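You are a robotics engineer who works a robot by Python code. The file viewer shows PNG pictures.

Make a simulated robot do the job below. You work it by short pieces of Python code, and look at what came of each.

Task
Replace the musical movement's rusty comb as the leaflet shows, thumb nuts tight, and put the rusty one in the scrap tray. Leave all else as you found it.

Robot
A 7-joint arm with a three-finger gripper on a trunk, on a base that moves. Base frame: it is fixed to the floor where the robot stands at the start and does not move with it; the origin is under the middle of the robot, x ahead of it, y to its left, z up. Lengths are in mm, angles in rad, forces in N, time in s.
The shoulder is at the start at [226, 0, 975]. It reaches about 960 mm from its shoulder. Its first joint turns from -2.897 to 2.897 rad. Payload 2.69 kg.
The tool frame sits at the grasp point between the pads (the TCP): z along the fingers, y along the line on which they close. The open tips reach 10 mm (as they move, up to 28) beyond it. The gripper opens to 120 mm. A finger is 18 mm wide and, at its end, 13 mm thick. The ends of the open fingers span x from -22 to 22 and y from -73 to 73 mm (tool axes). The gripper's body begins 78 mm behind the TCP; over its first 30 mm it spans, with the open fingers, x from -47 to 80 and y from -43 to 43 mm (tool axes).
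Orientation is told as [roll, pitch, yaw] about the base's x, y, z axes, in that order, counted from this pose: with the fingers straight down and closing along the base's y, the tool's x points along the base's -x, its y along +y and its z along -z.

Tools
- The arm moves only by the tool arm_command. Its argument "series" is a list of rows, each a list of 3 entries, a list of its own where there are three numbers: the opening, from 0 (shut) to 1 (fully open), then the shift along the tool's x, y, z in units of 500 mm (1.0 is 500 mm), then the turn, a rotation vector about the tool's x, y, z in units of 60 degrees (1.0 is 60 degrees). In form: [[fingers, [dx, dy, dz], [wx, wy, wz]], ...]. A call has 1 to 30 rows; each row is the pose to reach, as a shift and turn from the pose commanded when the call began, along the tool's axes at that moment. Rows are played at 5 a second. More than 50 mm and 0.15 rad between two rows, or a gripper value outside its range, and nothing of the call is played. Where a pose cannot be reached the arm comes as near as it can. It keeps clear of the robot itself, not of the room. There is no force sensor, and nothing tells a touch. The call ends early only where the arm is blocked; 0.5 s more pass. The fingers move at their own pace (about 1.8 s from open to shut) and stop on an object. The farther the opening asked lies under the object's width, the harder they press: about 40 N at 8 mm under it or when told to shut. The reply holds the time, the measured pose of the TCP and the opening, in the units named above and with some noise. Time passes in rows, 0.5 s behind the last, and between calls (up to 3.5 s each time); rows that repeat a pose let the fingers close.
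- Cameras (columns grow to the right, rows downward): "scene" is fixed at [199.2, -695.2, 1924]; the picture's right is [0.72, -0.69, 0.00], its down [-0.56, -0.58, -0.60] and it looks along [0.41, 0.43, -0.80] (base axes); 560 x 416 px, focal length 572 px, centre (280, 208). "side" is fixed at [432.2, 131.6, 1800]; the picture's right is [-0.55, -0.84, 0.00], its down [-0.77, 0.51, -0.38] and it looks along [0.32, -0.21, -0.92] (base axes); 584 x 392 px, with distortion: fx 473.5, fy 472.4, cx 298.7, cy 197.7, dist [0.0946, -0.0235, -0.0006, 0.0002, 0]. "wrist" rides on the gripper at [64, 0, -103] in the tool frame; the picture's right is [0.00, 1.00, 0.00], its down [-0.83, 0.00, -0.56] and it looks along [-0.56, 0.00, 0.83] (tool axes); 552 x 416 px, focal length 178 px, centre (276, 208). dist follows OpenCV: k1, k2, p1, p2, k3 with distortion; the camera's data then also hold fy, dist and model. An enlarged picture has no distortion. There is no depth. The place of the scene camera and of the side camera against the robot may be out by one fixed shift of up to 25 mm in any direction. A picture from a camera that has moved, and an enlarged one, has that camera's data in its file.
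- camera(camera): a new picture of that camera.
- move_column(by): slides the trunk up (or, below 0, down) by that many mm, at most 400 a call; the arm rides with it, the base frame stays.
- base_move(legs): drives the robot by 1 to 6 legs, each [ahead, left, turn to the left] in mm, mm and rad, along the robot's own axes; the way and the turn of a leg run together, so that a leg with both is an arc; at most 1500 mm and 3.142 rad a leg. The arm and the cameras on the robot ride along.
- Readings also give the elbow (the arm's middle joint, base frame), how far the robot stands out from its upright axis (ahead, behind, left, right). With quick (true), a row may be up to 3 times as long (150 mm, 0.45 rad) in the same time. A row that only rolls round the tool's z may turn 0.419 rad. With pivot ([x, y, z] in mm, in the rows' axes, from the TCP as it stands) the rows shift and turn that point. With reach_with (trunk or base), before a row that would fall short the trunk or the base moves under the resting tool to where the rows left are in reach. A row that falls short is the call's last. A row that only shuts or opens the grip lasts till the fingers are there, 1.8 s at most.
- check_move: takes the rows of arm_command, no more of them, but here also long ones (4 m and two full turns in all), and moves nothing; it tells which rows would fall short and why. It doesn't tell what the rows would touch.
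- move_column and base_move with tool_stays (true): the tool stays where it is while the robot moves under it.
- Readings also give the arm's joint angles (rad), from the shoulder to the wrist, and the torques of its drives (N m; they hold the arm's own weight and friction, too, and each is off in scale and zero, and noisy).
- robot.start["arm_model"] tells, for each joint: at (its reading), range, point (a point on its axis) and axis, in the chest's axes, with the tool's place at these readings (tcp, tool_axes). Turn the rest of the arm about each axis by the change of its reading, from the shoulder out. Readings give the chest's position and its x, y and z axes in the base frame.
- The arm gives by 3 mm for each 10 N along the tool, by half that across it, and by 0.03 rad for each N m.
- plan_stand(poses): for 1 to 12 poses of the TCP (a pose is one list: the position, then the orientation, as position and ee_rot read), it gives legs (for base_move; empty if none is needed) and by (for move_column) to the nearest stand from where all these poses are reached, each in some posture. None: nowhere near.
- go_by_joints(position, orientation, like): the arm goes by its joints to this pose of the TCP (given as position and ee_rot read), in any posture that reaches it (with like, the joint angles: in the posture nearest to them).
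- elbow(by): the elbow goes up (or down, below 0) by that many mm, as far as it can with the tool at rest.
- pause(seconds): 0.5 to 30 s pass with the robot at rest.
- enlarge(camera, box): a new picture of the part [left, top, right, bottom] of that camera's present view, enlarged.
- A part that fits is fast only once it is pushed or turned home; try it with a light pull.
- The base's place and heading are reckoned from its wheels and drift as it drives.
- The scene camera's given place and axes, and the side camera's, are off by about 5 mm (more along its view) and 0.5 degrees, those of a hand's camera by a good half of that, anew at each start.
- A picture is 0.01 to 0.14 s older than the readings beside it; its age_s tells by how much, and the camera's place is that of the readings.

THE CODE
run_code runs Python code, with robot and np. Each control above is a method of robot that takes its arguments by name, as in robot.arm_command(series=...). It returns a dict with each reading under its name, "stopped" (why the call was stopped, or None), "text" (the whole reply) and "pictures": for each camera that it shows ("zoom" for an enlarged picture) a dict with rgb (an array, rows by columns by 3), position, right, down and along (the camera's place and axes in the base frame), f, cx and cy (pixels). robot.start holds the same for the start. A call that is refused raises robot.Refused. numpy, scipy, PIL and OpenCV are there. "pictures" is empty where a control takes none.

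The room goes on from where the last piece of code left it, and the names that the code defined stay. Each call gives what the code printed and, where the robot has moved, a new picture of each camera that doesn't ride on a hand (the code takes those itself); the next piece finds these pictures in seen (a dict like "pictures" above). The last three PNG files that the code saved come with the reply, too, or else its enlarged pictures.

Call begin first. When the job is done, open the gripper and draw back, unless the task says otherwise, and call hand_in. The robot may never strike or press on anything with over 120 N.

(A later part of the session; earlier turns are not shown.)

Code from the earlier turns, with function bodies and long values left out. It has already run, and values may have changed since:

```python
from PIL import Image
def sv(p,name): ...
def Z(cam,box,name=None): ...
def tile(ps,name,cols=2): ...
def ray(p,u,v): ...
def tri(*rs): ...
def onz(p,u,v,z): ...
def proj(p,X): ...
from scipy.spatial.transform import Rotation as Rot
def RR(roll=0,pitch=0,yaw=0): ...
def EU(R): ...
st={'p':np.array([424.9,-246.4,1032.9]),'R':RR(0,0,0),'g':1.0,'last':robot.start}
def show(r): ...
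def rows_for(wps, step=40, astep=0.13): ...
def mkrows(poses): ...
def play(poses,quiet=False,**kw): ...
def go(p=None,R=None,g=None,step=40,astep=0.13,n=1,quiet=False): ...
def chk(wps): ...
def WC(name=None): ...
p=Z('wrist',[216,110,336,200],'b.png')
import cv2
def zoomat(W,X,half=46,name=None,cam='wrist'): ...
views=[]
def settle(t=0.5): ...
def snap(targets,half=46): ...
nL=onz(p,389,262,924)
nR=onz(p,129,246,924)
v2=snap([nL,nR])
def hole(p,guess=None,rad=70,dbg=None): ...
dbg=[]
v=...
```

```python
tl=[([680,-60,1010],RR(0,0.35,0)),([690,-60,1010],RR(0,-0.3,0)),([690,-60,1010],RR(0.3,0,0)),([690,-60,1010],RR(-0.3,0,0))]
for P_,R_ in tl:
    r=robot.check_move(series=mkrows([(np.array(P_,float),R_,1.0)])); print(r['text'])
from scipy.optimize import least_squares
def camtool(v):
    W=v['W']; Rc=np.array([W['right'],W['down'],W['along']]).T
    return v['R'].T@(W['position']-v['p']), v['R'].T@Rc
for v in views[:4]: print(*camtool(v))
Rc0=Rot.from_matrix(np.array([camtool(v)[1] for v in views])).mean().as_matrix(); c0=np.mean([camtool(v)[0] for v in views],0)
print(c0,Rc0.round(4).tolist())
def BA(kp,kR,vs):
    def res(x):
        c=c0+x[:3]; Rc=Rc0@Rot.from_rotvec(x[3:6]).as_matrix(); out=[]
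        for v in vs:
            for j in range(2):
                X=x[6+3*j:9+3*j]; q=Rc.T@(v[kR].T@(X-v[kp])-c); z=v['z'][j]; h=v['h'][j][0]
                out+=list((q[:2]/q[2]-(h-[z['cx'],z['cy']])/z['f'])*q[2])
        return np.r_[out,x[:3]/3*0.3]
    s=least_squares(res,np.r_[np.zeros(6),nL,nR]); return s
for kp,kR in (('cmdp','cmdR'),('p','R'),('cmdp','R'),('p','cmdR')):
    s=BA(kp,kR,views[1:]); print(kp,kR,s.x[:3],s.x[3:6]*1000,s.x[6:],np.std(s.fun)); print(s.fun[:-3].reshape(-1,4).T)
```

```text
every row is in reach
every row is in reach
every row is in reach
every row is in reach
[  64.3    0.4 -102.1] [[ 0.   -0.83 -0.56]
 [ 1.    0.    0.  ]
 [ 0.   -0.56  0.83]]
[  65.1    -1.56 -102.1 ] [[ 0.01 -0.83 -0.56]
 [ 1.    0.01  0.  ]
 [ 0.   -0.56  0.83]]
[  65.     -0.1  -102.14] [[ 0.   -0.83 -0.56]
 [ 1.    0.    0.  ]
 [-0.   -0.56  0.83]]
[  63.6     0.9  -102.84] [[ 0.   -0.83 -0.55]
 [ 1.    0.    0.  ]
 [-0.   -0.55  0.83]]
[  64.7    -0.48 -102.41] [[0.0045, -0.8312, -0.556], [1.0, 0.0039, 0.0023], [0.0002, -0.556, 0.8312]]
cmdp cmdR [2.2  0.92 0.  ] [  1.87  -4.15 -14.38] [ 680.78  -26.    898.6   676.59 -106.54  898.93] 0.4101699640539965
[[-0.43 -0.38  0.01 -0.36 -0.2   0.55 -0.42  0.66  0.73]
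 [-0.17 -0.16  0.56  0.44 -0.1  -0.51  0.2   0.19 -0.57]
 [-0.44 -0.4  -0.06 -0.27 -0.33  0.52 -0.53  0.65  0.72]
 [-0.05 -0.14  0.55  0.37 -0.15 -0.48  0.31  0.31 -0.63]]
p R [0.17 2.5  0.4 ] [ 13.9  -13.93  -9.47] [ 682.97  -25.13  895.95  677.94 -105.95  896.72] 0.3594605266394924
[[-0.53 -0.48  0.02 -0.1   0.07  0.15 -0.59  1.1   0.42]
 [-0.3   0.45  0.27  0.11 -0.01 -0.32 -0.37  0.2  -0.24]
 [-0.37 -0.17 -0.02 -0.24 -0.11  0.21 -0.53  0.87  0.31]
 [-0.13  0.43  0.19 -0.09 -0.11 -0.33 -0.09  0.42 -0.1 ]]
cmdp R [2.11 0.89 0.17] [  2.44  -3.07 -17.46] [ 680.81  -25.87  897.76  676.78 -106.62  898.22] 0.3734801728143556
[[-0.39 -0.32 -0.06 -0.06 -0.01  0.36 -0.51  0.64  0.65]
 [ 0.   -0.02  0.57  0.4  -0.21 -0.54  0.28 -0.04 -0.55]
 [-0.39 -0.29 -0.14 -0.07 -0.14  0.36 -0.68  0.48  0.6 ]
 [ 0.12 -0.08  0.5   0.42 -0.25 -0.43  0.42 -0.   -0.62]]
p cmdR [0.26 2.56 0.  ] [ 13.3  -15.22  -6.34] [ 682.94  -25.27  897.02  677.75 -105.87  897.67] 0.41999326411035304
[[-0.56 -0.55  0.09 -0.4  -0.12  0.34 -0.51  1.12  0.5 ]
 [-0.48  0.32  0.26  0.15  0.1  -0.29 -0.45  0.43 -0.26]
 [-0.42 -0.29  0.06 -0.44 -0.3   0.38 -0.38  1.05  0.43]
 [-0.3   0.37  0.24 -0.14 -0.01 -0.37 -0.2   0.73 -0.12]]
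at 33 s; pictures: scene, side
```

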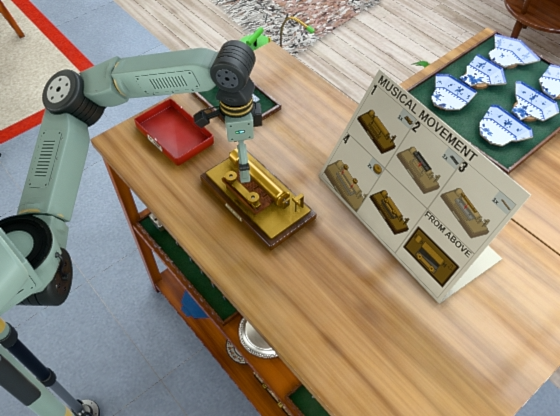

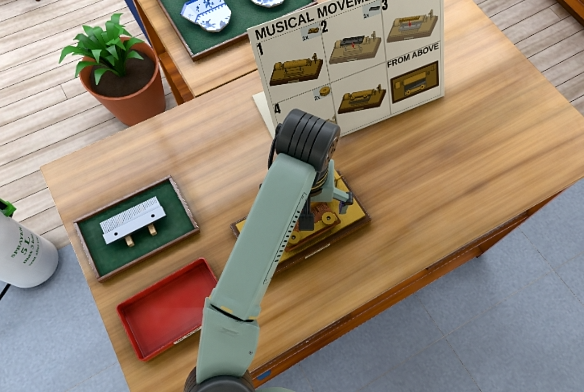

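```python
nL=np.array([681.,-26,898]); nR=np.array([676.7,-106.5,898])
for P_,R_ in tl+[([680,-66,970],RR()),([720,-66,970],RR())]:
    go(P_,R_,quiet=True); settle(1.0); v=snap([nL,nR]); print(P_,v['p'],EU(v['R']).round(3),v['q'])
dbg=[]
for v in views[10:]:
    v['h']=[hole(z,dbg=dbg) for z in v['z']]
tile(dbg,'a.png',cols=6)
for kp,kR in (('cmdp','cmdR'),('p','R'),('cmdp','R'),('p','cmdR')):
    s=BA(kp,kR,views[1:]); print(kp,kR,s.x[:3],s.x[3:6]*1000,s.x[6:],np.std(s.fun)); print(s.fun[:-3].reshape(-1,4).T)
```

```text
[680, -60, 1010] [ 681.5  -59.1 1010.4] [ 0.    0.35 -0.  ] [-0.668, 2.035, 1.421, 1.396, 0.853, 2.016, 2.246]
[690, -60, 1010] [ 691.3  -59.7 1009.2] [-0.  -0.3 -0. ] [-0.932, 1.988, 1.145, 1.897, 1.292, 1.663, 2.065]
[690, -60, 1010] [ 691.6  -60.1 1009.6] [0.3 0.  0. ] [-0.667, 2.108, 1.379, 1.616, 1.178, 1.969, 2.143]
[690, -60, 1010] [ 691.2  -59.9 1010.6] [-0.3 -0.   0. ] [-0.902, 1.843, 1.126, 1.686, 1.044, 1.717, 2.18]
[680, -66, 970] [681.9 -66.  970.1] [-0. -0.  0.] [-0.82, 1.939, 1.264, 1.761, 1.143, 1.778, 2.098]
[720, -66, 970] [718.7 -63.9 970.7] [-0. -0.  0.] [-0.75, 1.932, 1.309, 1.621, 1.189, 1.794, 2.18]
cmdp cmdR [ 6.89  1.62 -4.08] [-18.04  -8.23 -12.51] [ 681.04  -26.01  902.98  676.61 -106.94  902.96] 0.5246048469209132
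[[-0.54 -0.64 -0.15 -0.71 -0.33  0.67 -0.34  0.42  0.66  0.59  0.84  0.17 -0.09 -1.    1.03]
 [-0.19  0.48  0.54  0.6  -0.33 -0.55  0.54  0.14  0.14 -0.02 -0.51 -0.3   0.42 -0.15 -0.79]
 [-0.94 -0.59  0.09 -0.64 -0.55  0.56 -0.45  0.35  0.92  0.8   0.36 -0.11 -0.21 -0.92  0.74]
 [-0.01  0.49  0.44  0.81  0.03 -0.34  0.5   0.04 -0.35 -0.51 -0.42  0.13 -0.04 -0.15 -0.68]]
p R [ 0.58  0.88 -4.96] [10.66 -5.4  -8.26] [ 682.74  -25.56  903.12  677.98 -105.87  903.52] 0.5716403392111055
[[-1.01 -0.84 -0.57 -0.37 -0.09  0.06 -0.6   0.95 -0.03  0.19  1.28  0.94  0.48  0.18 -0.79]
 [-0.81  0.42  0.48  0.05  0.04 -0.11 -0.1  -0.11 -0.04  0.66  0.1   0.23  0.06 -1.37  0.67]
 [-0.98 -0.62 -0.58 -0.5  -0.19  0.21 -0.56  0.81 -0.21  0.3   1.22  0.82  0.52 -0.06  0.05]
 [-0.72  0.39  0.46 -0.17 -0.13 -0.27  0.01 -0.01  0.07  0.47  0.25 -0.12  0.31 -1.41  0.74]]
cmdp R [ 7.33  2.72 -3.88] [-19.65 -12.6  -14.97] [ 681.14  -25.9   902.19  676.65 -107.08  902.38] 0.5250962972523318
[[-0.58 -0.69 -0.17 -0.46 -0.13  0.52 -0.47  0.36  0.47  0.38  1.2   0.28  0.09 -0.97  0.99]
 [-0.12  0.63  0.53  0.53 -0.51 -0.6   0.67 -0.12  0.21  0.09 -0.35 -0.22  0.3  -0.22 -0.75]
 [-1.03 -0.6   0.08 -0.57 -0.41  0.41 -0.59  0.07  0.74  0.6   0.8   0.05 -0.11 -0.89  0.68]
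 [ 0.12  0.57  0.33  0.85 -0.07 -0.23  0.71 -0.34 -0.32 -0.25 -0.2   0.13 -0.29 -0.4  -0.73]]
p cmdR [ 0.17 -0.22 -5.1 ] [12.24 -0.99 -5.75] [ 682.64  -25.67  903.9   677.95 -105.74  904.07] 0.5452263389749359
[[-0.98 -0.78 -0.55 -0.61 -0.28  0.22 -0.47  1.01  0.16  0.4   0.93  0.82  0.3   0.16 -0.75]
 [-0.89  0.27  0.49  0.11  0.21 -0.07 -0.23  0.15 -0.11  0.54 -0.06  0.15  0.2  -1.29  0.64]
 [-0.9  -0.61 -0.57 -0.57 -0.33  0.36 -0.41  1.08 -0.03  0.5   0.79  0.65  0.42 -0.08  0.11]
 [-0.85  0.3   0.56 -0.21 -0.03 -0.38 -0.19  0.38  0.04  0.22  0.02 -0.13  0.57 -1.17  0.79]]
at 50 s; pictures: scene, side, a.png
```

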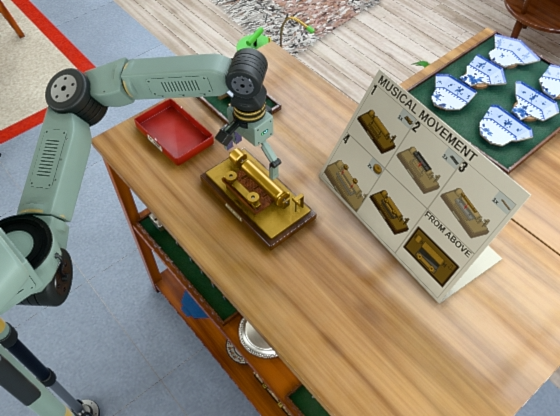

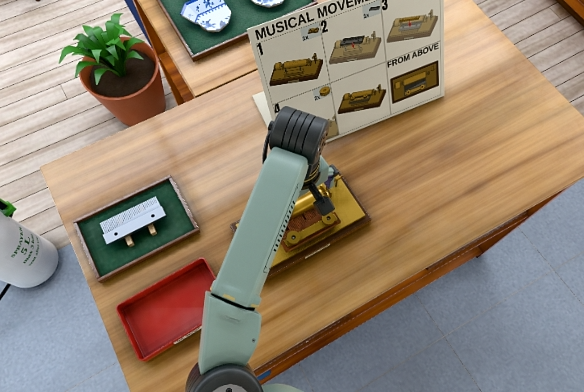

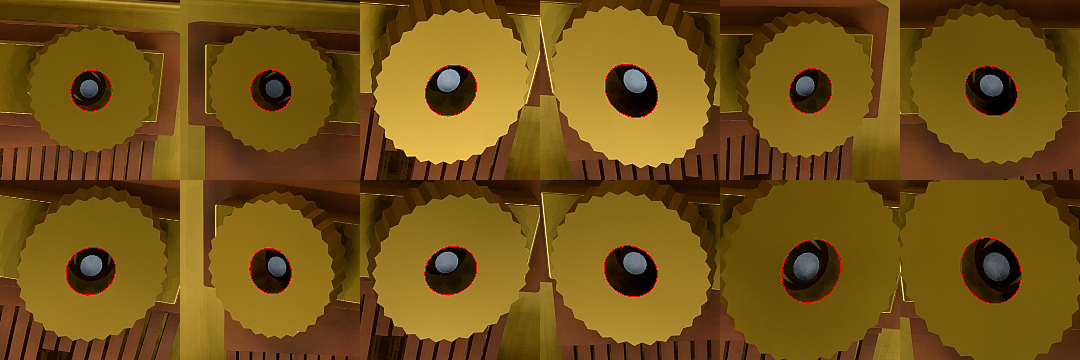

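```python
am=robot.start['arm_model']
def FK(q,chest=(125.2,-0.1,974.7),dq=None):
    R=np.eye(3);t=np.zeros(3)
    for i in range(7):
        a=np.array(am['axis'][i]);a=a/np.linalg.norm(a);p=np.array(am['point'][i])
        Ri=Rot.from_rotvec(a*(q[i]-am['at'][i])).as_matrix()
        t=t+R@(p-Ri@p);R=R@Ri
    return R@np.array(am['tcp'])+t+np.array(chest),R@np.array(am['tool_axes']).T
for v in views:
    v['fp'],v['fR']=FK(v['q'])
    W=v['W']; Rc=np.array([W['right'],W['down'],W['along']]).T
    v['wR']=Rc@Rc0.T; v['wp']=W['position']-v['wR']@c0
    print(v['fp']-v['cmdp'],v['p']-v['fp'],v['wp']-v['fp'],1000*Rot.from_matrix(v['fR']@v['cmdR'].T).as_rotvec(),1000*Rot.from_matrix(v['R']@v['fR'].T).as_rotvec(),1000*Rot.from_matrix(v['wR']@v['fR'].T).as_rotvec())
for kp,kR in (('fp','fR'),('wp','wR'),('fp','R')):
    s=BA(kp,kR,views); print(kp,kR,s.x[:3],s.x[3:6]*1000,s.x[6:],np.std(s.fun)); print(s.fun[:-3].reshape(-1,4).T)
```

```text
[-0.28  0.43 -0.84] [ 0.18 -0.43  0.89] [0.6  0.28 0.59] [-0.13 -0.09 -0.33] [0.13 0.09 0.33] [-0.47 -0.08 -1.36]
[ 0.06 -1.21 -2.13] [2.74 1.61 1.73] [2.28 0.4  1.37] [ 0.98  1.02 -1.63] [ 0.02 -1.02  0.63] [-1.78 -0.45  1.52]
[ 0.55 -0.28 -0.86] [0.95 0.98 0.66] [0.77 1.3  0.45] [ 0.31  0.15 -1.31] [-0.31  0.85  1.31] [ 0.21 -0.27 -0.47]
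[ 1.66  0.4  -1.54] [0.54 0.8  1.74] [1.47 2.27 2.07] [-0.75 -0.26 -0.93] [0.75 1.26 0.93] [1.73 2.84 0.86]
[ 1.09  0.47 -2.32] [1.01 0.83 1.72] [1.98 0.52 2.65] [-0.   -1.52 -2.99] [-2.3  -0.41 -0.01] [-1.85 -0.9   1.91]
[ 1.07  0.59 -1.22] [0.53 0.21 1.02] [1.37 0.21 0.76] [ 1.12 -4.85  0.89] [-1.12  1.85 -1.89] [-0.14  1.89 -0.42]
[ 0.69  0.14 -2.29] [0.61 0.56 1.39] [0.85 0.07 0.64] [-0.76 -1.18 -0.78] [-1.33  0.38  0.77] [-2.1   0.96 -0.3 ]
[ 0.43  1.27 -1.26] [ 0.37 -0.57  0.46] [ 1.16 -0.37  0.97] [-0.3  -3.79 -0.19] [-0.7   0.79 -0.81] [1.1  0.93 0.25]
[ 0.45 -0.19 -2.87] [1.95 1.19 2.47] [2.47 0.8  1.78] [ 1.95  1.67 -3.65] [ 0.05 -1.68  0.65] [ 0.11 -0.6   1.23]
[ 0.47  0.96 -1.84] [ 1.53 -0.06  0.94] [2.44 0.46 1.72] [ 4.36 -0.32 -1.73] [-2.14  0.01  1.73] [-1.15  0.41  0.45]
[ 0.17  0.41 -0.4 ] [1.33 0.49 0.8 ] [2.93 0.59 1.22] [ 1.97  0.66 -6.08] [-0.09  0.34  2.39] [ 1.12 -1.01  0.33]
[ 0.17  0.86 -1.42] [ 1.13 -0.56  0.62] [1.56 0.85 1.61] [-2.03  3.53 -1.78] [-1.79 -0.53 -0.39] [-1.33  0.79  0.56]
[ 0.5   0.9  -1.39] [ 1.1  -1.    0.99] [ 2.32 -0.09  1.44] [-1.05  3.79 -0.23] [-0.95 -2.79  0.23] [ 0.09 -1.79 -0.13]
[-0.12 -0.44 -0.66] [1.32 0.54 1.26] [2.71 2.54 1.2 ] [ 0.85 -4.34 -1.3 ] [-0.85  2.34  1.3 ] [2.04 1.13 0.2 ]
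[-0.14 -0.43 -1.73] [2.04 0.43 1.83] [1.92 1.34 1.38] [-2.01 -2.42 -0.84] [-0.99  0.42  0.84] [ 1.04 -1.41 -0.09]
[-1.35  1.12 -1.39] [0.05 0.98 2.09] [1.99 0.8  3.49] [-1.06 -3.35 -1.26] [-0.95  1.35  1.26] [-0.34  0.    0.91]
fp fR [ 1.99  1.36 -4.53] [ -0.73  -6.25 -10.37] [ 681.74  -26.09  904.35  677.1  -105.51  904.75] 0.24756397881582357
[[-0.26  0.4  -0.24 -0.02 -0.21  0.24 -0.11  0.16 -0.37 -0.39  0.18  0.15 -0.13  0.19  0.19  0.27]
 [-0.29 -0.05 -0.21  0.15  0.24 -0.5   0.01 -0.03  0.36  0.36 -0.03  0.15  0.13 -0.04  0.11 -0.41]
 [-0.15  0.37  0.01 -0.11 -0.43  0.32  0.02 -0.08 -0.5  -0.32  0.54  0.28 -0.2   0.21 -0.06  0.1 ]
 [-0.35  0.06 -0.17  0.1   0.08 -0.34  0.05  0.21  0.04  0.34 -0.09  0.32  0.04  0.01  0.1  -0.34]]
wp wR [ 5.21 -1.01 -1.55] [-12.    -1.65   2.41] [ 683.92  -25.26  900.95  678.52 -105.74  900.89] 0.5292385159512036
[[ 0.43  0.62 -0.67 -1.36  0.26  0.25 -0.69 -0.16  0.43  0.07  0.73  0.26 -0.23 -0.54 -0.05 -0.03]
 [ 0.5   0.    1.45 -0.05 -0.32 -0.13  0.21 -0.29  0.31  0.11 -0.24 -0.38 -0.12 -1.   -0.01 -0.06]
 [ 0.32  0.17 -0.52 -1.15  0.47  0.38 -0.27 -0.15  0.48  0.11  1.16  0.08 -0.5  -0.65 -0.11  0.88]
 [ 0.63 -0.12  1.58  0.07 -0.19 -0.02 -0.16 -0.28 -0.13 -0.07 -0.07 -0.4   0.12 -1.16  0.15  0.02]]
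fp R [ 1.89  1.54 -4.84] [ 0.34 -8.1  -7.6 ] [ 681.82  -26.11  904.15  676.95 -105.68  904.7 ] 0.21894347291983637
[[-0.25  0.19 -0.32 -0.07 -0.05  0.21 -0.11  0.16 -0.23 -0.24  0.27  0.16 -0.09  0.18  0.19  0.15]
 [-0.29 -0.06 -0.11  0.19  0.26 -0.49  0.04 -0.03  0.35  0.33  0.06  0.07 -0.06  0.11  0.04 -0.32]
 [-0.17  0.14 -0.04 -0.18 -0.29  0.1   0.03 -0.07 -0.34 -0.23  0.62  0.28 -0.19  0.22 -0.05  0.07]
 [-0.3   0.04 -0.12  0.19  0.11 -0.34  0.09  0.13  0.03  0.23 -0.16  0.33 -0.14  0.13  0.03 -0.3 ]]
at 50 s; pictures: none, as the robot has not moved
```

```python
s=BA('fp','fR',views); cam_c=c0+s.x[:3]; cam_R=Rc0@Rot.from_rotvec(s.x[3:6]).as_matrix(); nL=s.x[6:9].copy(); nR=s.x[9:12].copy()
log=[]
def pose(r=None):
    r=r or st['last']; p,R=FK(r['joint angles'],chest=r['chest position']); return p,R
def fix(p,r=None):
    # give a wrist picture the calibrated place
    P,R=pose(r); p=dict(p); Rc=R@cam_R
    p['position']=P+R@cam_c; p['right'],p['down'],p['along']=Rc[:,0],Rc[:,1],Rc[:,2]; p['P']=P; p['R']=R
    return p
def WC(name=None):
    p=fix(robot.camera(camera='wrist')['pictures']['wrist'])
    if name: sv(p,name)
    return p
def WZ(box,name=None):
    return fix(Z('wrist',[int(round(b)) for b in box],name))
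def WX(X,half=46,name=None):
    P,R=pose(); q=cam_R.T@(R.T@(np.array(X,float)-P)-cam_c); u,v=276+177.6*q[0]/q[2],208+177.6*q[1]/q[2]
    hv=half*416/552; u=min(max(u,half),552-half); v=min(max(v,hv),416-hv)
    return WZ([u-half,v-hv,u+half,v+hv],name)
def tray_(p,u,v):
    d=cam_R@np.array([(u-p['cx'])/p['f'],(v-p['cy'])/p['f'],1]); return cam_c,d/np.linalg.norm(d)
go([600,-66,1000],RR(),quiet=True)
fing={}
for gap in (60,45,30,16,0):
    r=go(g=gap/120,n=3,quiet=True); r=settle(); print(gap,r['finger_gap'])
    fing[gap]=WZ([206,135,346,240])
fing['o']=WC()
tile([fing[k] for k in (60,45,30,16)],'a.png'); tile([fing[0],fing['o']],'b.png')
Z('scene',[170,90,260,190],'c.png')
```

```text
60 59.9
45 45.4
30 30.0
16 16.0
0 0.0
at 59 s; pictures: scene, side, a.png, b.png, c.png
```

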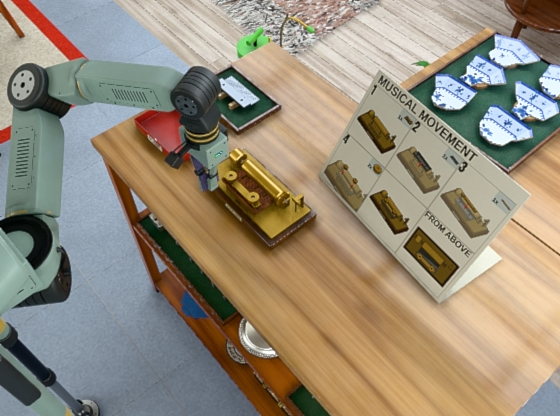

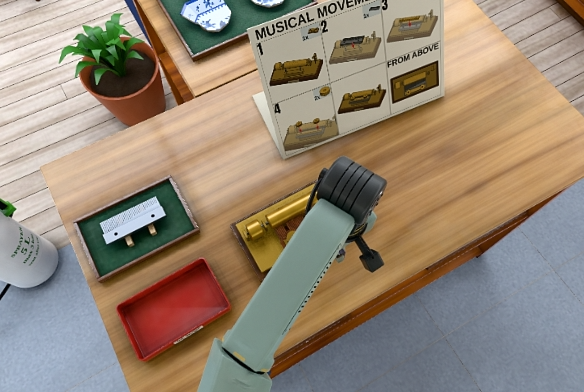

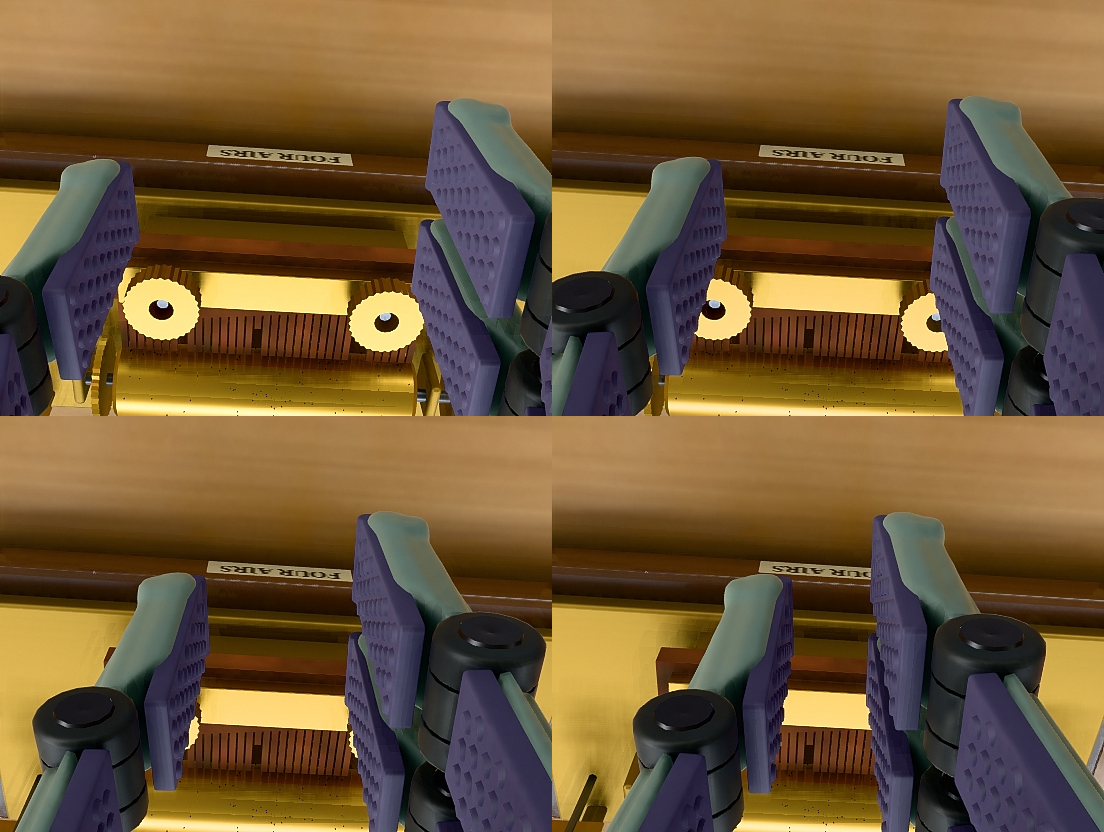

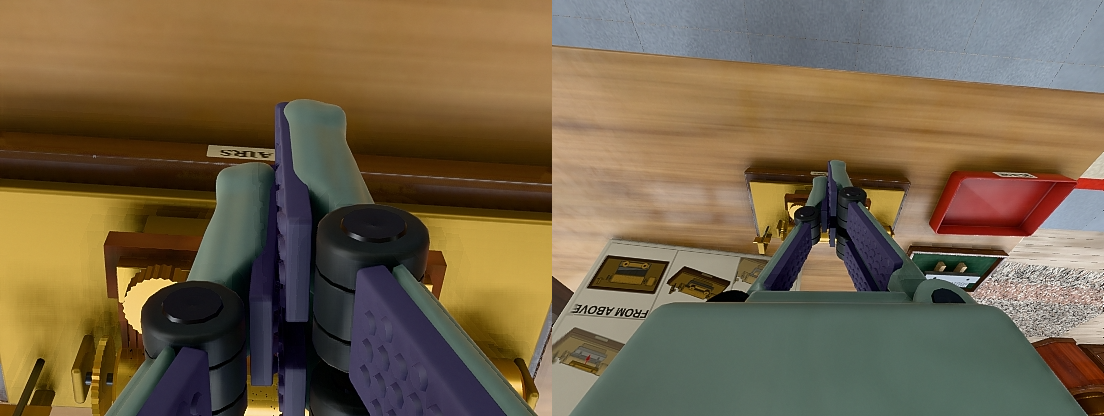

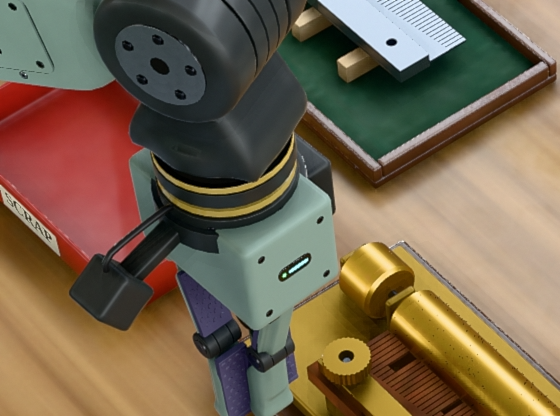

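```python
def onplane(o,d,ax,val): return o+d*(val-o[ax])/d[ax]
obs={60:[((131,163),9,-1),((137,241),-9,-1),((438,102),22,1),((426,188),4,1),((421,222),-4,1),((413,283),-22,1)],
45:[((721-552,161),9,-1),((950-552,100),22,1),((936-552,220),-4,1)],
30:[((205,161),9,-1),((358,99),22,1),((349,218),-4,1)],16:[((238,163),9,-1),((322,100),22,1)],0:[((277,104),22,1)]}
for g,L in obs.items():
    for uv,x,sg in L:
        o,d=tray_(fing[g],*uv); print(g,x,onplane(o,d,0,x),onplane(o,d,1,sg*g/2) if g>20 else '')
print(cam_c,nL,nR)
def big(p,name,k=2):
    Image.fromarray(np.asarray(p['rgb']).astype(np.uint8)).resize((p['rgb'].shape[1]*k,p['rgb'].shape[0]*k),Image.BICUBIC).save(name)
go(g=1.0,n=3,quiet=True)
go([640,-66,985],quiet=True); settle(1)
mid=(nL+nR)/2
A1=WX(mid+[15,0,-10],half=70); A1l=WX(nL+[0,0,-12],half=46); A1r=WX(nR+[0,0,-12],half=46)
go([735,-66,985],quiet=True); settle(1)
A2=WX(mid+[25,0,-10],half=100); A2l=WX(nL+[5,0,-12],half=46); A2r=WX(nR+[5,0,-12],half=46)
tile([A1r,A1l,A2r,A2l],'a.png'); big(A1,'b.png'); big(A2,'c.png')
```

```text
60 9 [  9.   -29.21  23.9 ] [  7.49 -30.    27.33]
60 -9 [ -9.   -29.79  23.75] [ -9.51 -30.    24.63]
60 22 [22.   30.92 24.91] [23.37 30.   20.88]
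60 4 [ 4.   30.9  24.68] [ 5.88 30.   20.74]
60 -4 [-4.   30.89 24.83] [-1.9  30.   20.91]
60 -22 [-22.    31.9   28.64] [-16.55  30.    20.32]
45 9 [  9.   -21.73  25.14] [  7.03 -22.5   29.65]
45 22 [22.   23.37 25.77] [23.72 22.5  20.66]
45 -4 [-4.   23.12 25.5 ] [-2.04 22.5  21.82]
30 9 [  9.   -14.45  25.38] [  6.93 -15.    30.13]
30 22 [22.   15.68 26.05] [24.04 15.   19.96]
30 -4 [-4.   15.71 26.19] [-0.62 15.   19.83]
16 9 [ 9.   -7.71 24.61] 
16 22 [22.    8.68 25.19] 
0 22 [22.    0.06 22.57] 
[  66.68    0.88 -106.94] [681.74 -26.09 904.35] [ 677.1  -105.51  904.75]
at 65 s; pictures: scene, side, a.png, b.png, c.png
```

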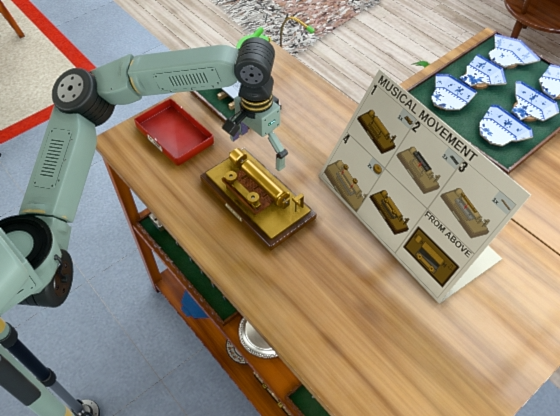

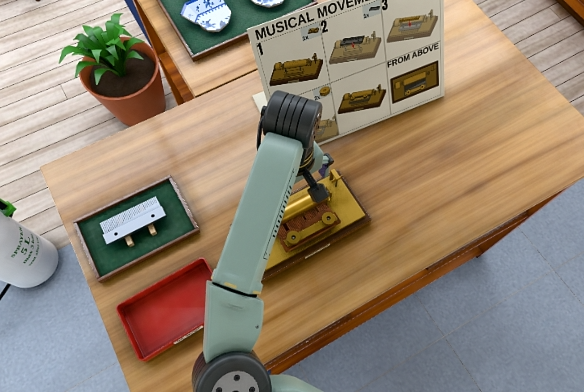

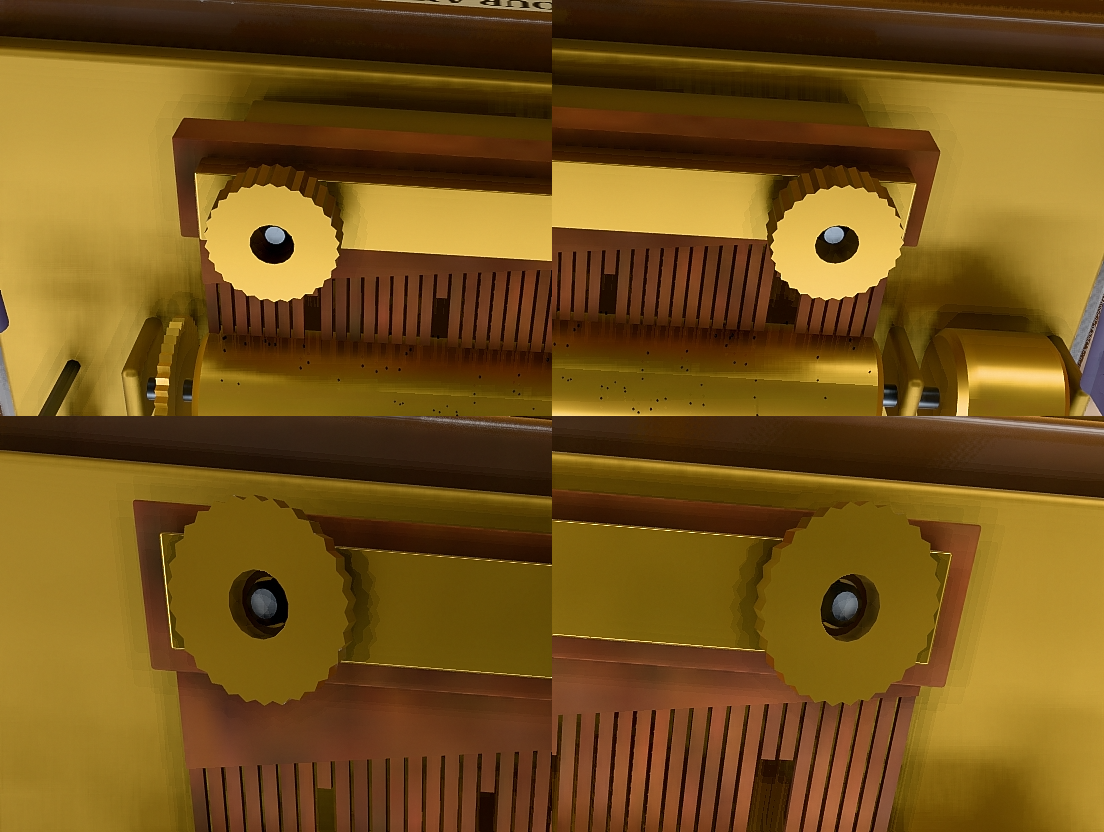

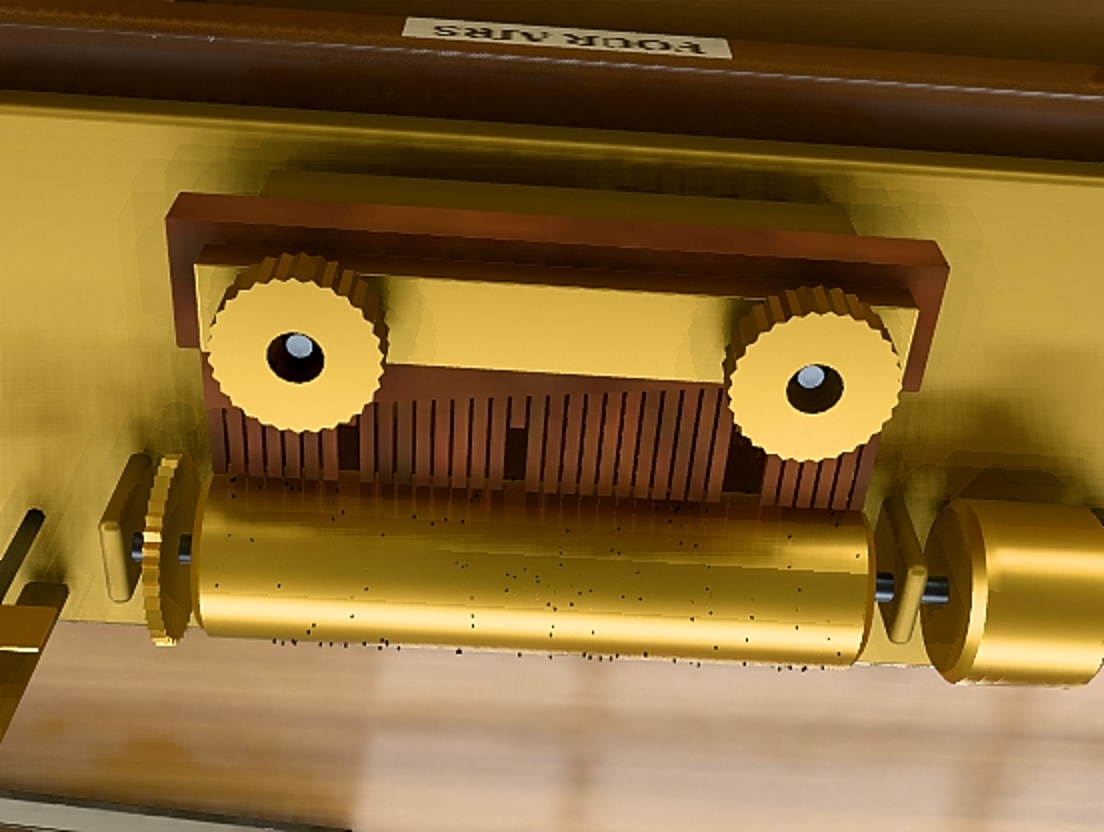

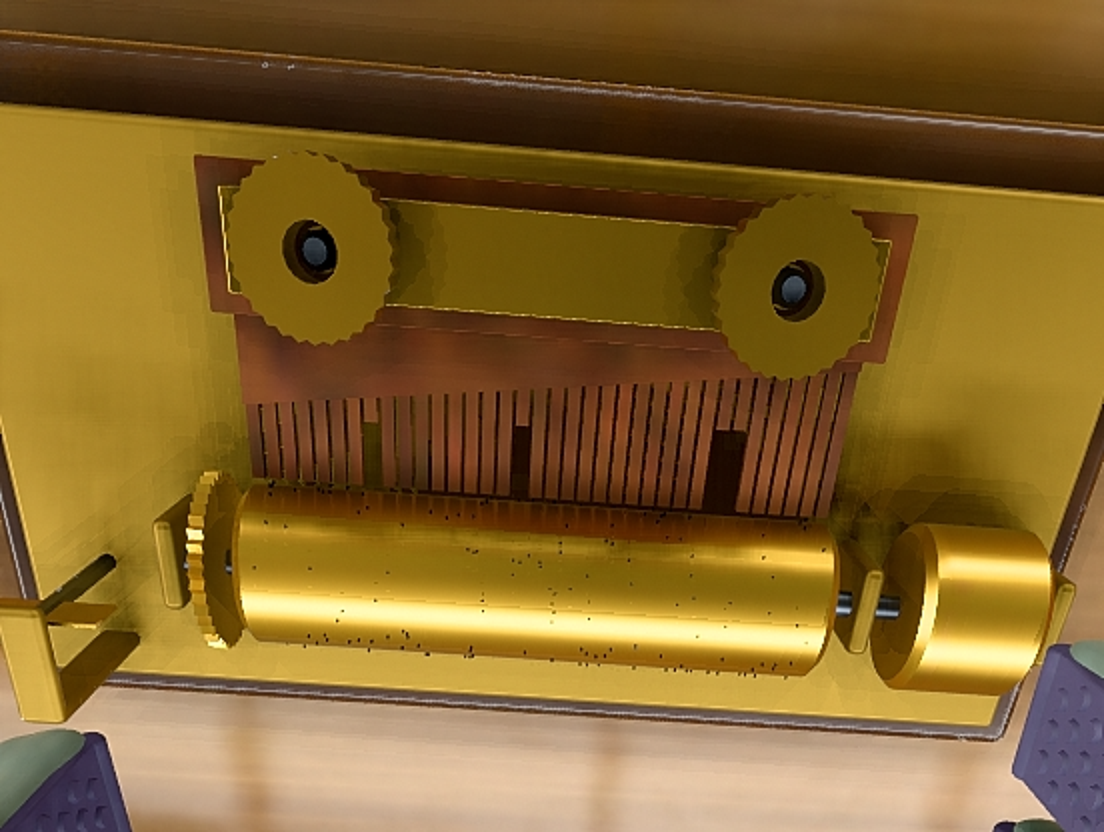

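```python
T=lambda p,a,q,b: tri(ray(p,*a),ray(q,*b))
F={}
for k,(p,a,q,b) in {'combFR':(A1r,(173,137),A2r,(134,84)),'combBR':(A1r,(183,236),A2r,(151,251)),'barFR':(A1r,(195,173),A2r,(161,117)),
 'combFL':(A1l,(388,151),A2l,(428,109)),'combBL':(A1l,(365,245),A2l,(393,270)),'barFL':(A1l,(364,183),A2l,(399,137)),
 'studR':(A1r,(275,235),A2r,(264,188)),'studL':(A1l,(282,234),A2l,(293,189)),
 'holeR':(A1r,(272,244),A2r,(258.5,188)),'holeL':(A1l,(285,245),A2l,(298,191)),
 'brokentooth':(A1r,(437,298),A2r,(480,792-416)),'axleL':(A1,(937/2,589/2),A2,(890/2,607/2)),'bearL':(A1,(917/2,568/2),A2,(874/2,572/2)),
 }.items():
    x,e=T(p,a,q,b); F[k]=x; print(k,x,np.round(e,2))
zb=F['barFR'][2]
print('barBR',onz(A2r,171,232,zb),'barBL',onz(A2l,377,247,zb))
# nut outline
for uv in [(205,243),(341,243),(272,184),(272,302)]: print(onz(A1r,*uv,nR[2]))
for uv in [(250,244),(294,244)]: print('hole',onz(A1r,*uv,nR[2]))
def vert(p,uv,xy):
    o,d=ray(p,*uv); t=((np.array(xy[:2])-o[:2])@d[:2])/(d[:2]@d[:2]); return o+t*d
print('comb bottom',vert(A1r,(184,118),F['combFR']))
print('nut bottom',vert(A1r,(276,165),onz(A1r,272,184,nR[2])))
print('bar bottom',vert(A1r,(204,159),F['barFR']))
```

```text
combFR [ 665.68 -128.07  882.62] [0.22 0.22]
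combBR [ 689.05 -129.39  882.93] [0.46 0.46]
barFR [ 670.09 -122.25  890.62] [0.17 0.17]
combFL [673.07  -1.2  881.68] [0.28 0.28]
combBL [696.79  -2.14 880.86] [0.19 0.19]
barFL [676.79  -7.4  889.55] [0.26 0.26]
studR [ 679.01 -105.15  900.38] [0.24 0.24]
studL [683.5  -25.32 899.81] [0.22 0.22]
holeR [ 678.87 -105.1   904.39] [0.24 0.24]
holeL [683.49 -25.41 904.32] [0.25 0.25]
brokentooth [710.04 -73.49 873.65] [0.39 0.39]
axleL [748.08  11.5  871.28] [0.12 0.12]
bearL [738.19   4.51 877.4 ] [0.27 0.27]
barBR [ 685.68 -123.62  890.62] barBL [692.24  -8.54 890.62]
[ 678.6  -118.11  904.75]
[678.22 -91.03 904.75]
[ 665.52 -103.57  904.75]
[ 692.25 -106.04  904.75]
hole [ 678.7  -109.16  904.75]
hole [ 678.58 -100.4   904.75]
comb bottom [ 665.75 -127.97  872.05]
nut bottom [ 665.31 -104.06  896.58]
bar bottom [ 670.32 -121.84  883.14]
at 65 s; pictures: none, as the robot has not moved
```

```python
print(st['last']['text'])
for p in (A1l,A1r,A2l,A2r):
    h=hole(p); print(h,onz(p,*h[0],904.5),p['P'],p['f'],p['cx'],p['cy'])
for v in views:
    out=[]
    for j in range(2):
        z=dict(v['z'][j]); Rc=v['fR']@cam_R; z['position']=v['fp']+v['fR']@cam_c; z['right'],z['down'],z['along']=Rc.T
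        out.append(onz(z,*v['h'][j][0],904.5))
    print(*out)
```

```text
time_s: 65.3
position: [738.9, -65.9, 984.2]
ee_rot: [0.003, 0.0, 0.001]
finger_gap: 119.9
joint angles: [-0.702, 1.951, 1.321, 1.518, 1.194, 1.826, 2.229]
joint torques: [0.25, 18.32, -8.96, -2.97, 0.0, 0.05, 0.08]
elbow: [499.4, 187.4, 1118.4]
trunk travel left (down, up): [-552.0, 61.0]
robot x, y, heading: [-0.6, 2.2, -0.0]
stands out: [789.0, 306.0, 306.0, 306.0]
chest position: [127.0, 0.1, 974.9]
chest axes: [[1.0, 0.0, 0.0], [0.0, 1.0, 0.0], [0.0, 0.0, 1.0]]
(array([284.96, 244.47]), (37.39175033569336, 44.2064094543457)) [683.29 -25.22 904.5 ] [642.34 -65.96 983.96] 1065.4 84.0 313.0
(array([272.07, 244.6 ]), (38.148521423339844, 45.24959945678711)) [ 678.91 -104.83  904.5 ] [642.34 -65.96 983.96] 1065.4 468.0 337.0
(array([297.85, 191.74]), (56.6425666809082, 68.10160064697266)) [683.58 -25.71 904.5 ] [738.83 -64.49 983.42] 1065.4 36.0 811.0
(array([258.96, 188.48]), (57.53923797607422, 70.52898406982422)) [ 678.93 -105.27  904.5 ] [738.83 -64.49 983.42] 1055.3 525.6 843.9
[681.97 -25.82 904.5 ] [ 677.55 -105.44  904.5 ]
[681.78 -26.5  904.5 ] [ 677.06 -105.93  904.5 ]
[681.91 -25.85 904.5 ] [ 677.32 -105.6   904.5 ]
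[681.5 -26.1 904.5] [ 677.1  -105.44  904.5 ]
[681.39 -26.17 904.5 ] [ 676.82 -105.23  904.5 ]
[681.97 -25.6  904.5 ] [ 677.41 -105.19  904.5 ]
[681.7  -26.24 904.5 ] [ 677.1  -105.52  904.5 ]
[681.74 -25.94 904.5 ] [ 677.24 -105.62  904.5 ]
[681.36 -26.49 904.5 ] [ 676.6  -105.57  904.5 ]
[681.63 -25.59 904.5 ] [ 677.06 -105.12  904.5 ]
[681.75 -26.28 904.5 ] [ 677.22 -106.1   904.5 ]
[681.52 -26.28 904.5 ] [ 676.91 -105.79  904.5 ]
[681.58 -26.   904.5 ] [ 677.14 -105.34  904.5 ]
[681.75 -26.26 904.5 ] [ 677.18 -105.83  904.5 ]
[681.56 -26.32 904.5 ] [ 677.1 -105.5  904.5]
[682.1  -26.33 904.5 ] [ 677.45 -105.71  904.5 ]
at 65 s; pictures: none, as the robot has not moved
```

```python
def pose(r=None):
    r=r or st['last']; up=r['trunk travel left (down, up)'][1]
    return FK(r['joint angles'],chest=(125.2,-0.1,974.7+(61.0-up)))
yaw0=-np.arctan2(nL[0]-nR[0],nL[1]-nR[1]); print(yaw0)
chk([([620,-66,985],RR()),([600,-66,930],RR(0,-0.6,0))])
```

```text
-0.05827538832979263
every row is in reach
at 65 s; pictures: scene, side
```

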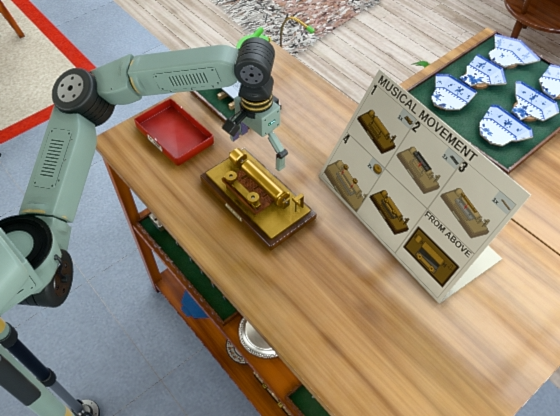

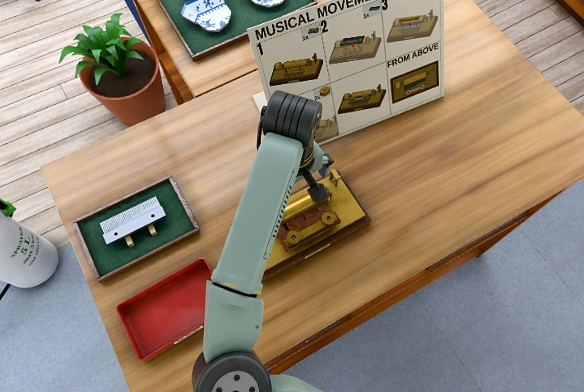

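```python
go([620,-66,985],quiet=True); go([625,-66,935],RR(0,-0.6,0)); settle(1)
B1=WX(mid+[0,0,-15],half=90); B1l=WX(nL+[0,0,-12],half=46); B1r=WX(nR+[0,0,-12],half=46)
tile([B1r,B1l],'a.png'); big(B1,'b.png'); B0=WC('c.png')
```

```text
t 67.7 pos [627.1, -65.2, 933.6] rot [-0.002, -0.603, 0.003] gap 119.9 stop None | cmd [625. -66. 935.] [ 0.  -0.6 -0. ]
   q [-1.094, 1.883, 1.127, 2.433, 1.63, 1.511, 1.712] tau [0.37, 11.69, -7.31, -4.75, 0.89, -0.13, 0.09] elbow [406.2, 284.6, 1100.2]
at 69 s; pictures: scene, side, a.png, b.png, c.png
```

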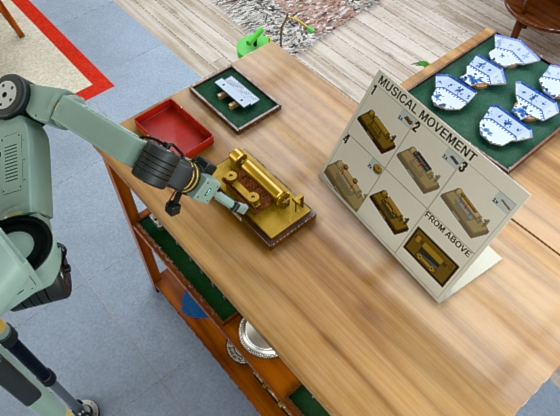

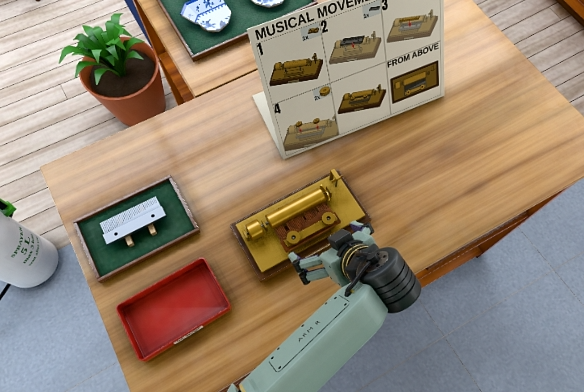

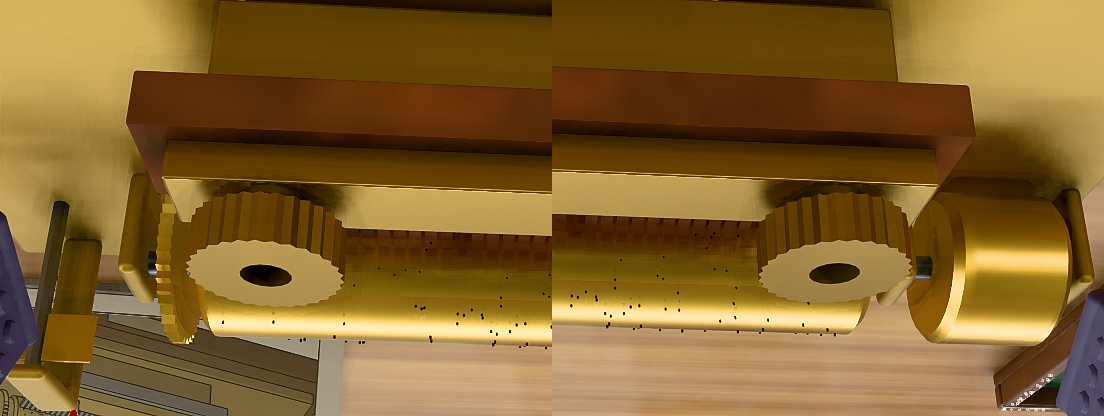

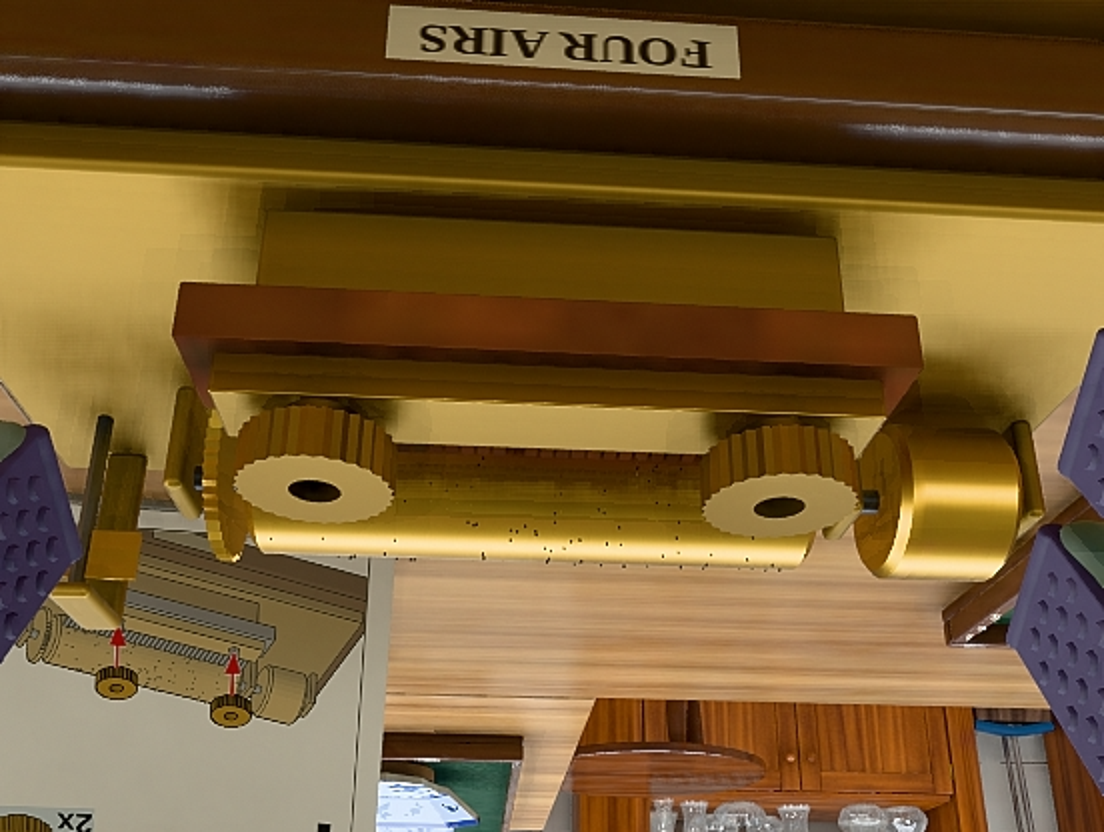

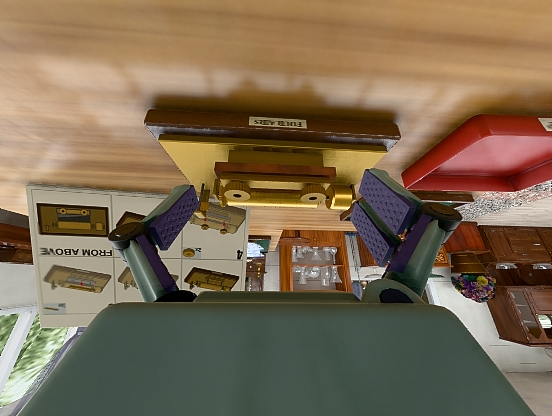

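```python
print('holeR',T(B1r,(266,275),v['z'][1],(0,0))[1] and vert(B1r,(266,275),nR),'holeL',vert(B1l,(834-552,273),nL))
ex=np.array([np.cos(yaw0),np.sin(yaw0),0]); ey=np.array([-np.sin(yaw0),np.cos(yaw0),0]); ez=np.array([0,0,1.])
print('nut top front',vert(B1r,(268,240),nR-13.7*ex),'nut disc bottom',vert(B1r,(271,192),nR-13.7*ex))
print('boss bottom', vert(B1r,(272,184),nR-7*ex))
cFR=nR-12*ex-23.5*ey; bFR=nR-8*ex-17.5*ey
print('comb top',vert(B1r,(127,123),cFR),'comb bot',vert(B1r,(135,71),cFR))
print('bar top',vert(B1r,(163,177),bFR),'bar bot',vert(B1r,(168,141),bFR))
print('block bot',vert(B1,(266/2,211/2),nR-11*ex-12*ey))
print('base corners'); 
print(T(B0,(145,122),fix(views[0]['W'],{'joint angles':views[0]['q'],'trunk travel left (down, up)':[0,61]}),(192,130)))
print(T(B0,(148,110),fix(views[0]['W'],{'joint angles':views[0]['q'],'trunk travel left (down, up)':[0,61]}),(196,127)))
go([620,-66,1000],RR(),quiet=True)
for P_ in ([760,100,1000],[860,230,1000],[900,230,890],[700,230,900]):
    for y in (0,1.57,-1.57): print(P_,y,end=' '); chk([(P_,RR(0,0,y))])
```

```text
holeR [ 677.03 -105.83  906.03] holeL [681.76 -26.18 905.5 ]
nut top front [ 663.89 -102.86  906.04] nut disc bottom [ 663.81 -103.2   897.19]
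boss bottom [ 670.19 -104.8   891.92]
comb top [ 663.53 -128.8   884.41] comb bot [ 663.47 -128.94  873.86]
bar top [ 667.94 -122.93  892.2 ] bar bot [ 667.91 -123.02  885.05]
block bot [ 665.4  -116.91  857.13]
base corners
(array([ 645.89, -198.59,  839.83]), [1.3512822076163171, 1.3512822076163908])
(array([ 643.46, -197.29,  826.1 ]), [1.785225771091926, 1.7852257710917894])
[760, 100, 1000] 0 every row is in reach
[760, 100, 1000] 1.57 every row is in reach
[760, 100, 1000] -1.57 would fall short: row 1 (row 1: joint 6, 7 at its end (1 is at the shoulder); short by 110.0 mm and 0.785 rad; another posture of the arm reaches the last pose; with reach_with the robot looks for a place from which the rows are in reach)
[860, 230, 1000] 0 would fall short: row 1 (row 1: joint 6, 7 at its end (1 is at the shoulder); short by 43.0 mm and 0.0 rad; another posture of the arm reaches the last pose; with reach_with the robot looks for a place from which the rows are in reach)
[860, 230, 1000] 1.57 every row is in reach
[860, 230, 1000] -1.57 would fall short: row 1 (row 1: joint 6, 7 at its end (1 is at the shoulder); short by 227.0 mm and 0.925 rad; another posture of the arm reaches the last pose; with reach_with the robot looks for a place from which the rows are in reach)
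[900, 230, 890] 0 would fall short: row 1 (row 1: joint 7 at its end (1 is at the shoulder); short by 53.0 mm and 0.0 rad; the last pose is in reach with the trunk moved by 50.0 mm; with reach_with the robot looks for a place from which the rows are in reach)
[900, 230, 890] 1.57 would fall short: row 1 (row 1: the arm is stretched; short by 7.0 mm and 0.017 rad; the last pose is in reach with the trunk moved by 50.0 mm; with reach_with the robot looks for a place from which the rows are in reach)
[900, 230, 890] -1.57 would fall short: row 1 (row 1: joint 6, 7 at its end (1 is at the shoulder); short by 252.0 mm and 0.942 rad; the last pose is in reach with the trunk moved by 50.0 mm; with reach_with the robot looks for a place from which the rows are in reach)
[700, 230, 900] 0 every row is in reach
[700, 230, 900] 1.57 every row is in reach
[700, 230, 900] -1.57 would fall short: row 1 (row 1: joint 6, 7 at its end (1 is at the shoulder); short by 171.0 mm and 0.838 rad; another posture of the arm reaches the last pose; with reach_with the robot looks for a place from which the rows are in reach)
at 70 s; pictures: scene, side
```

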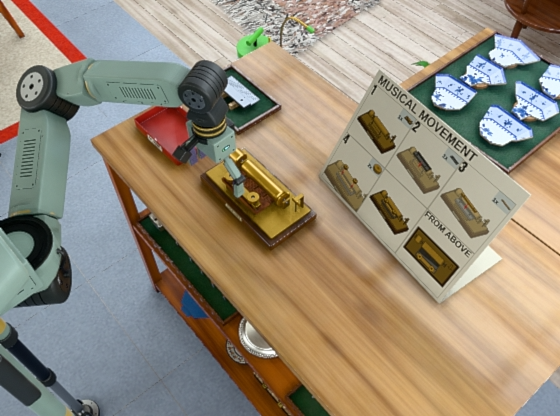

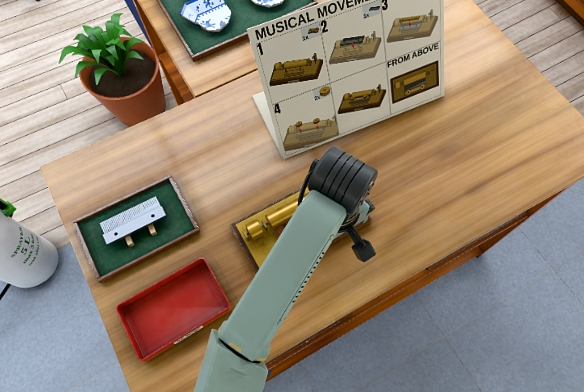

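```python
settle(); W=WC('a.png')
V0=fix(views[0]['W'],{'joint angles':views[0]['q'],'trunk travel left (down, up)':[0,61]})
for uv in [(110,3),(276,19),(545,43)]: print(onz(V0,*uv,824))
ps=[list(P_)+list(e) for P_,e in [([900,223,940],[0,0,1.51]),([900,223,870],[0,0,1.51]),([680,-106,920],[0,0,0]),([680,-106,920],[0,0,3]),([700,230,900],[0,0,1.5])]]
print(robot.plan_stand(poses=ps)['text'])
```

```text
[ 503.67 -269.29  824.  ]
[516.23 -63.29 824.  ]
[536.24 294.42 824.  ]
legs: [[150.0, 75.0, 0.0]]
by: 0.0
at 70 s; pictures: scene, side, a.png
```

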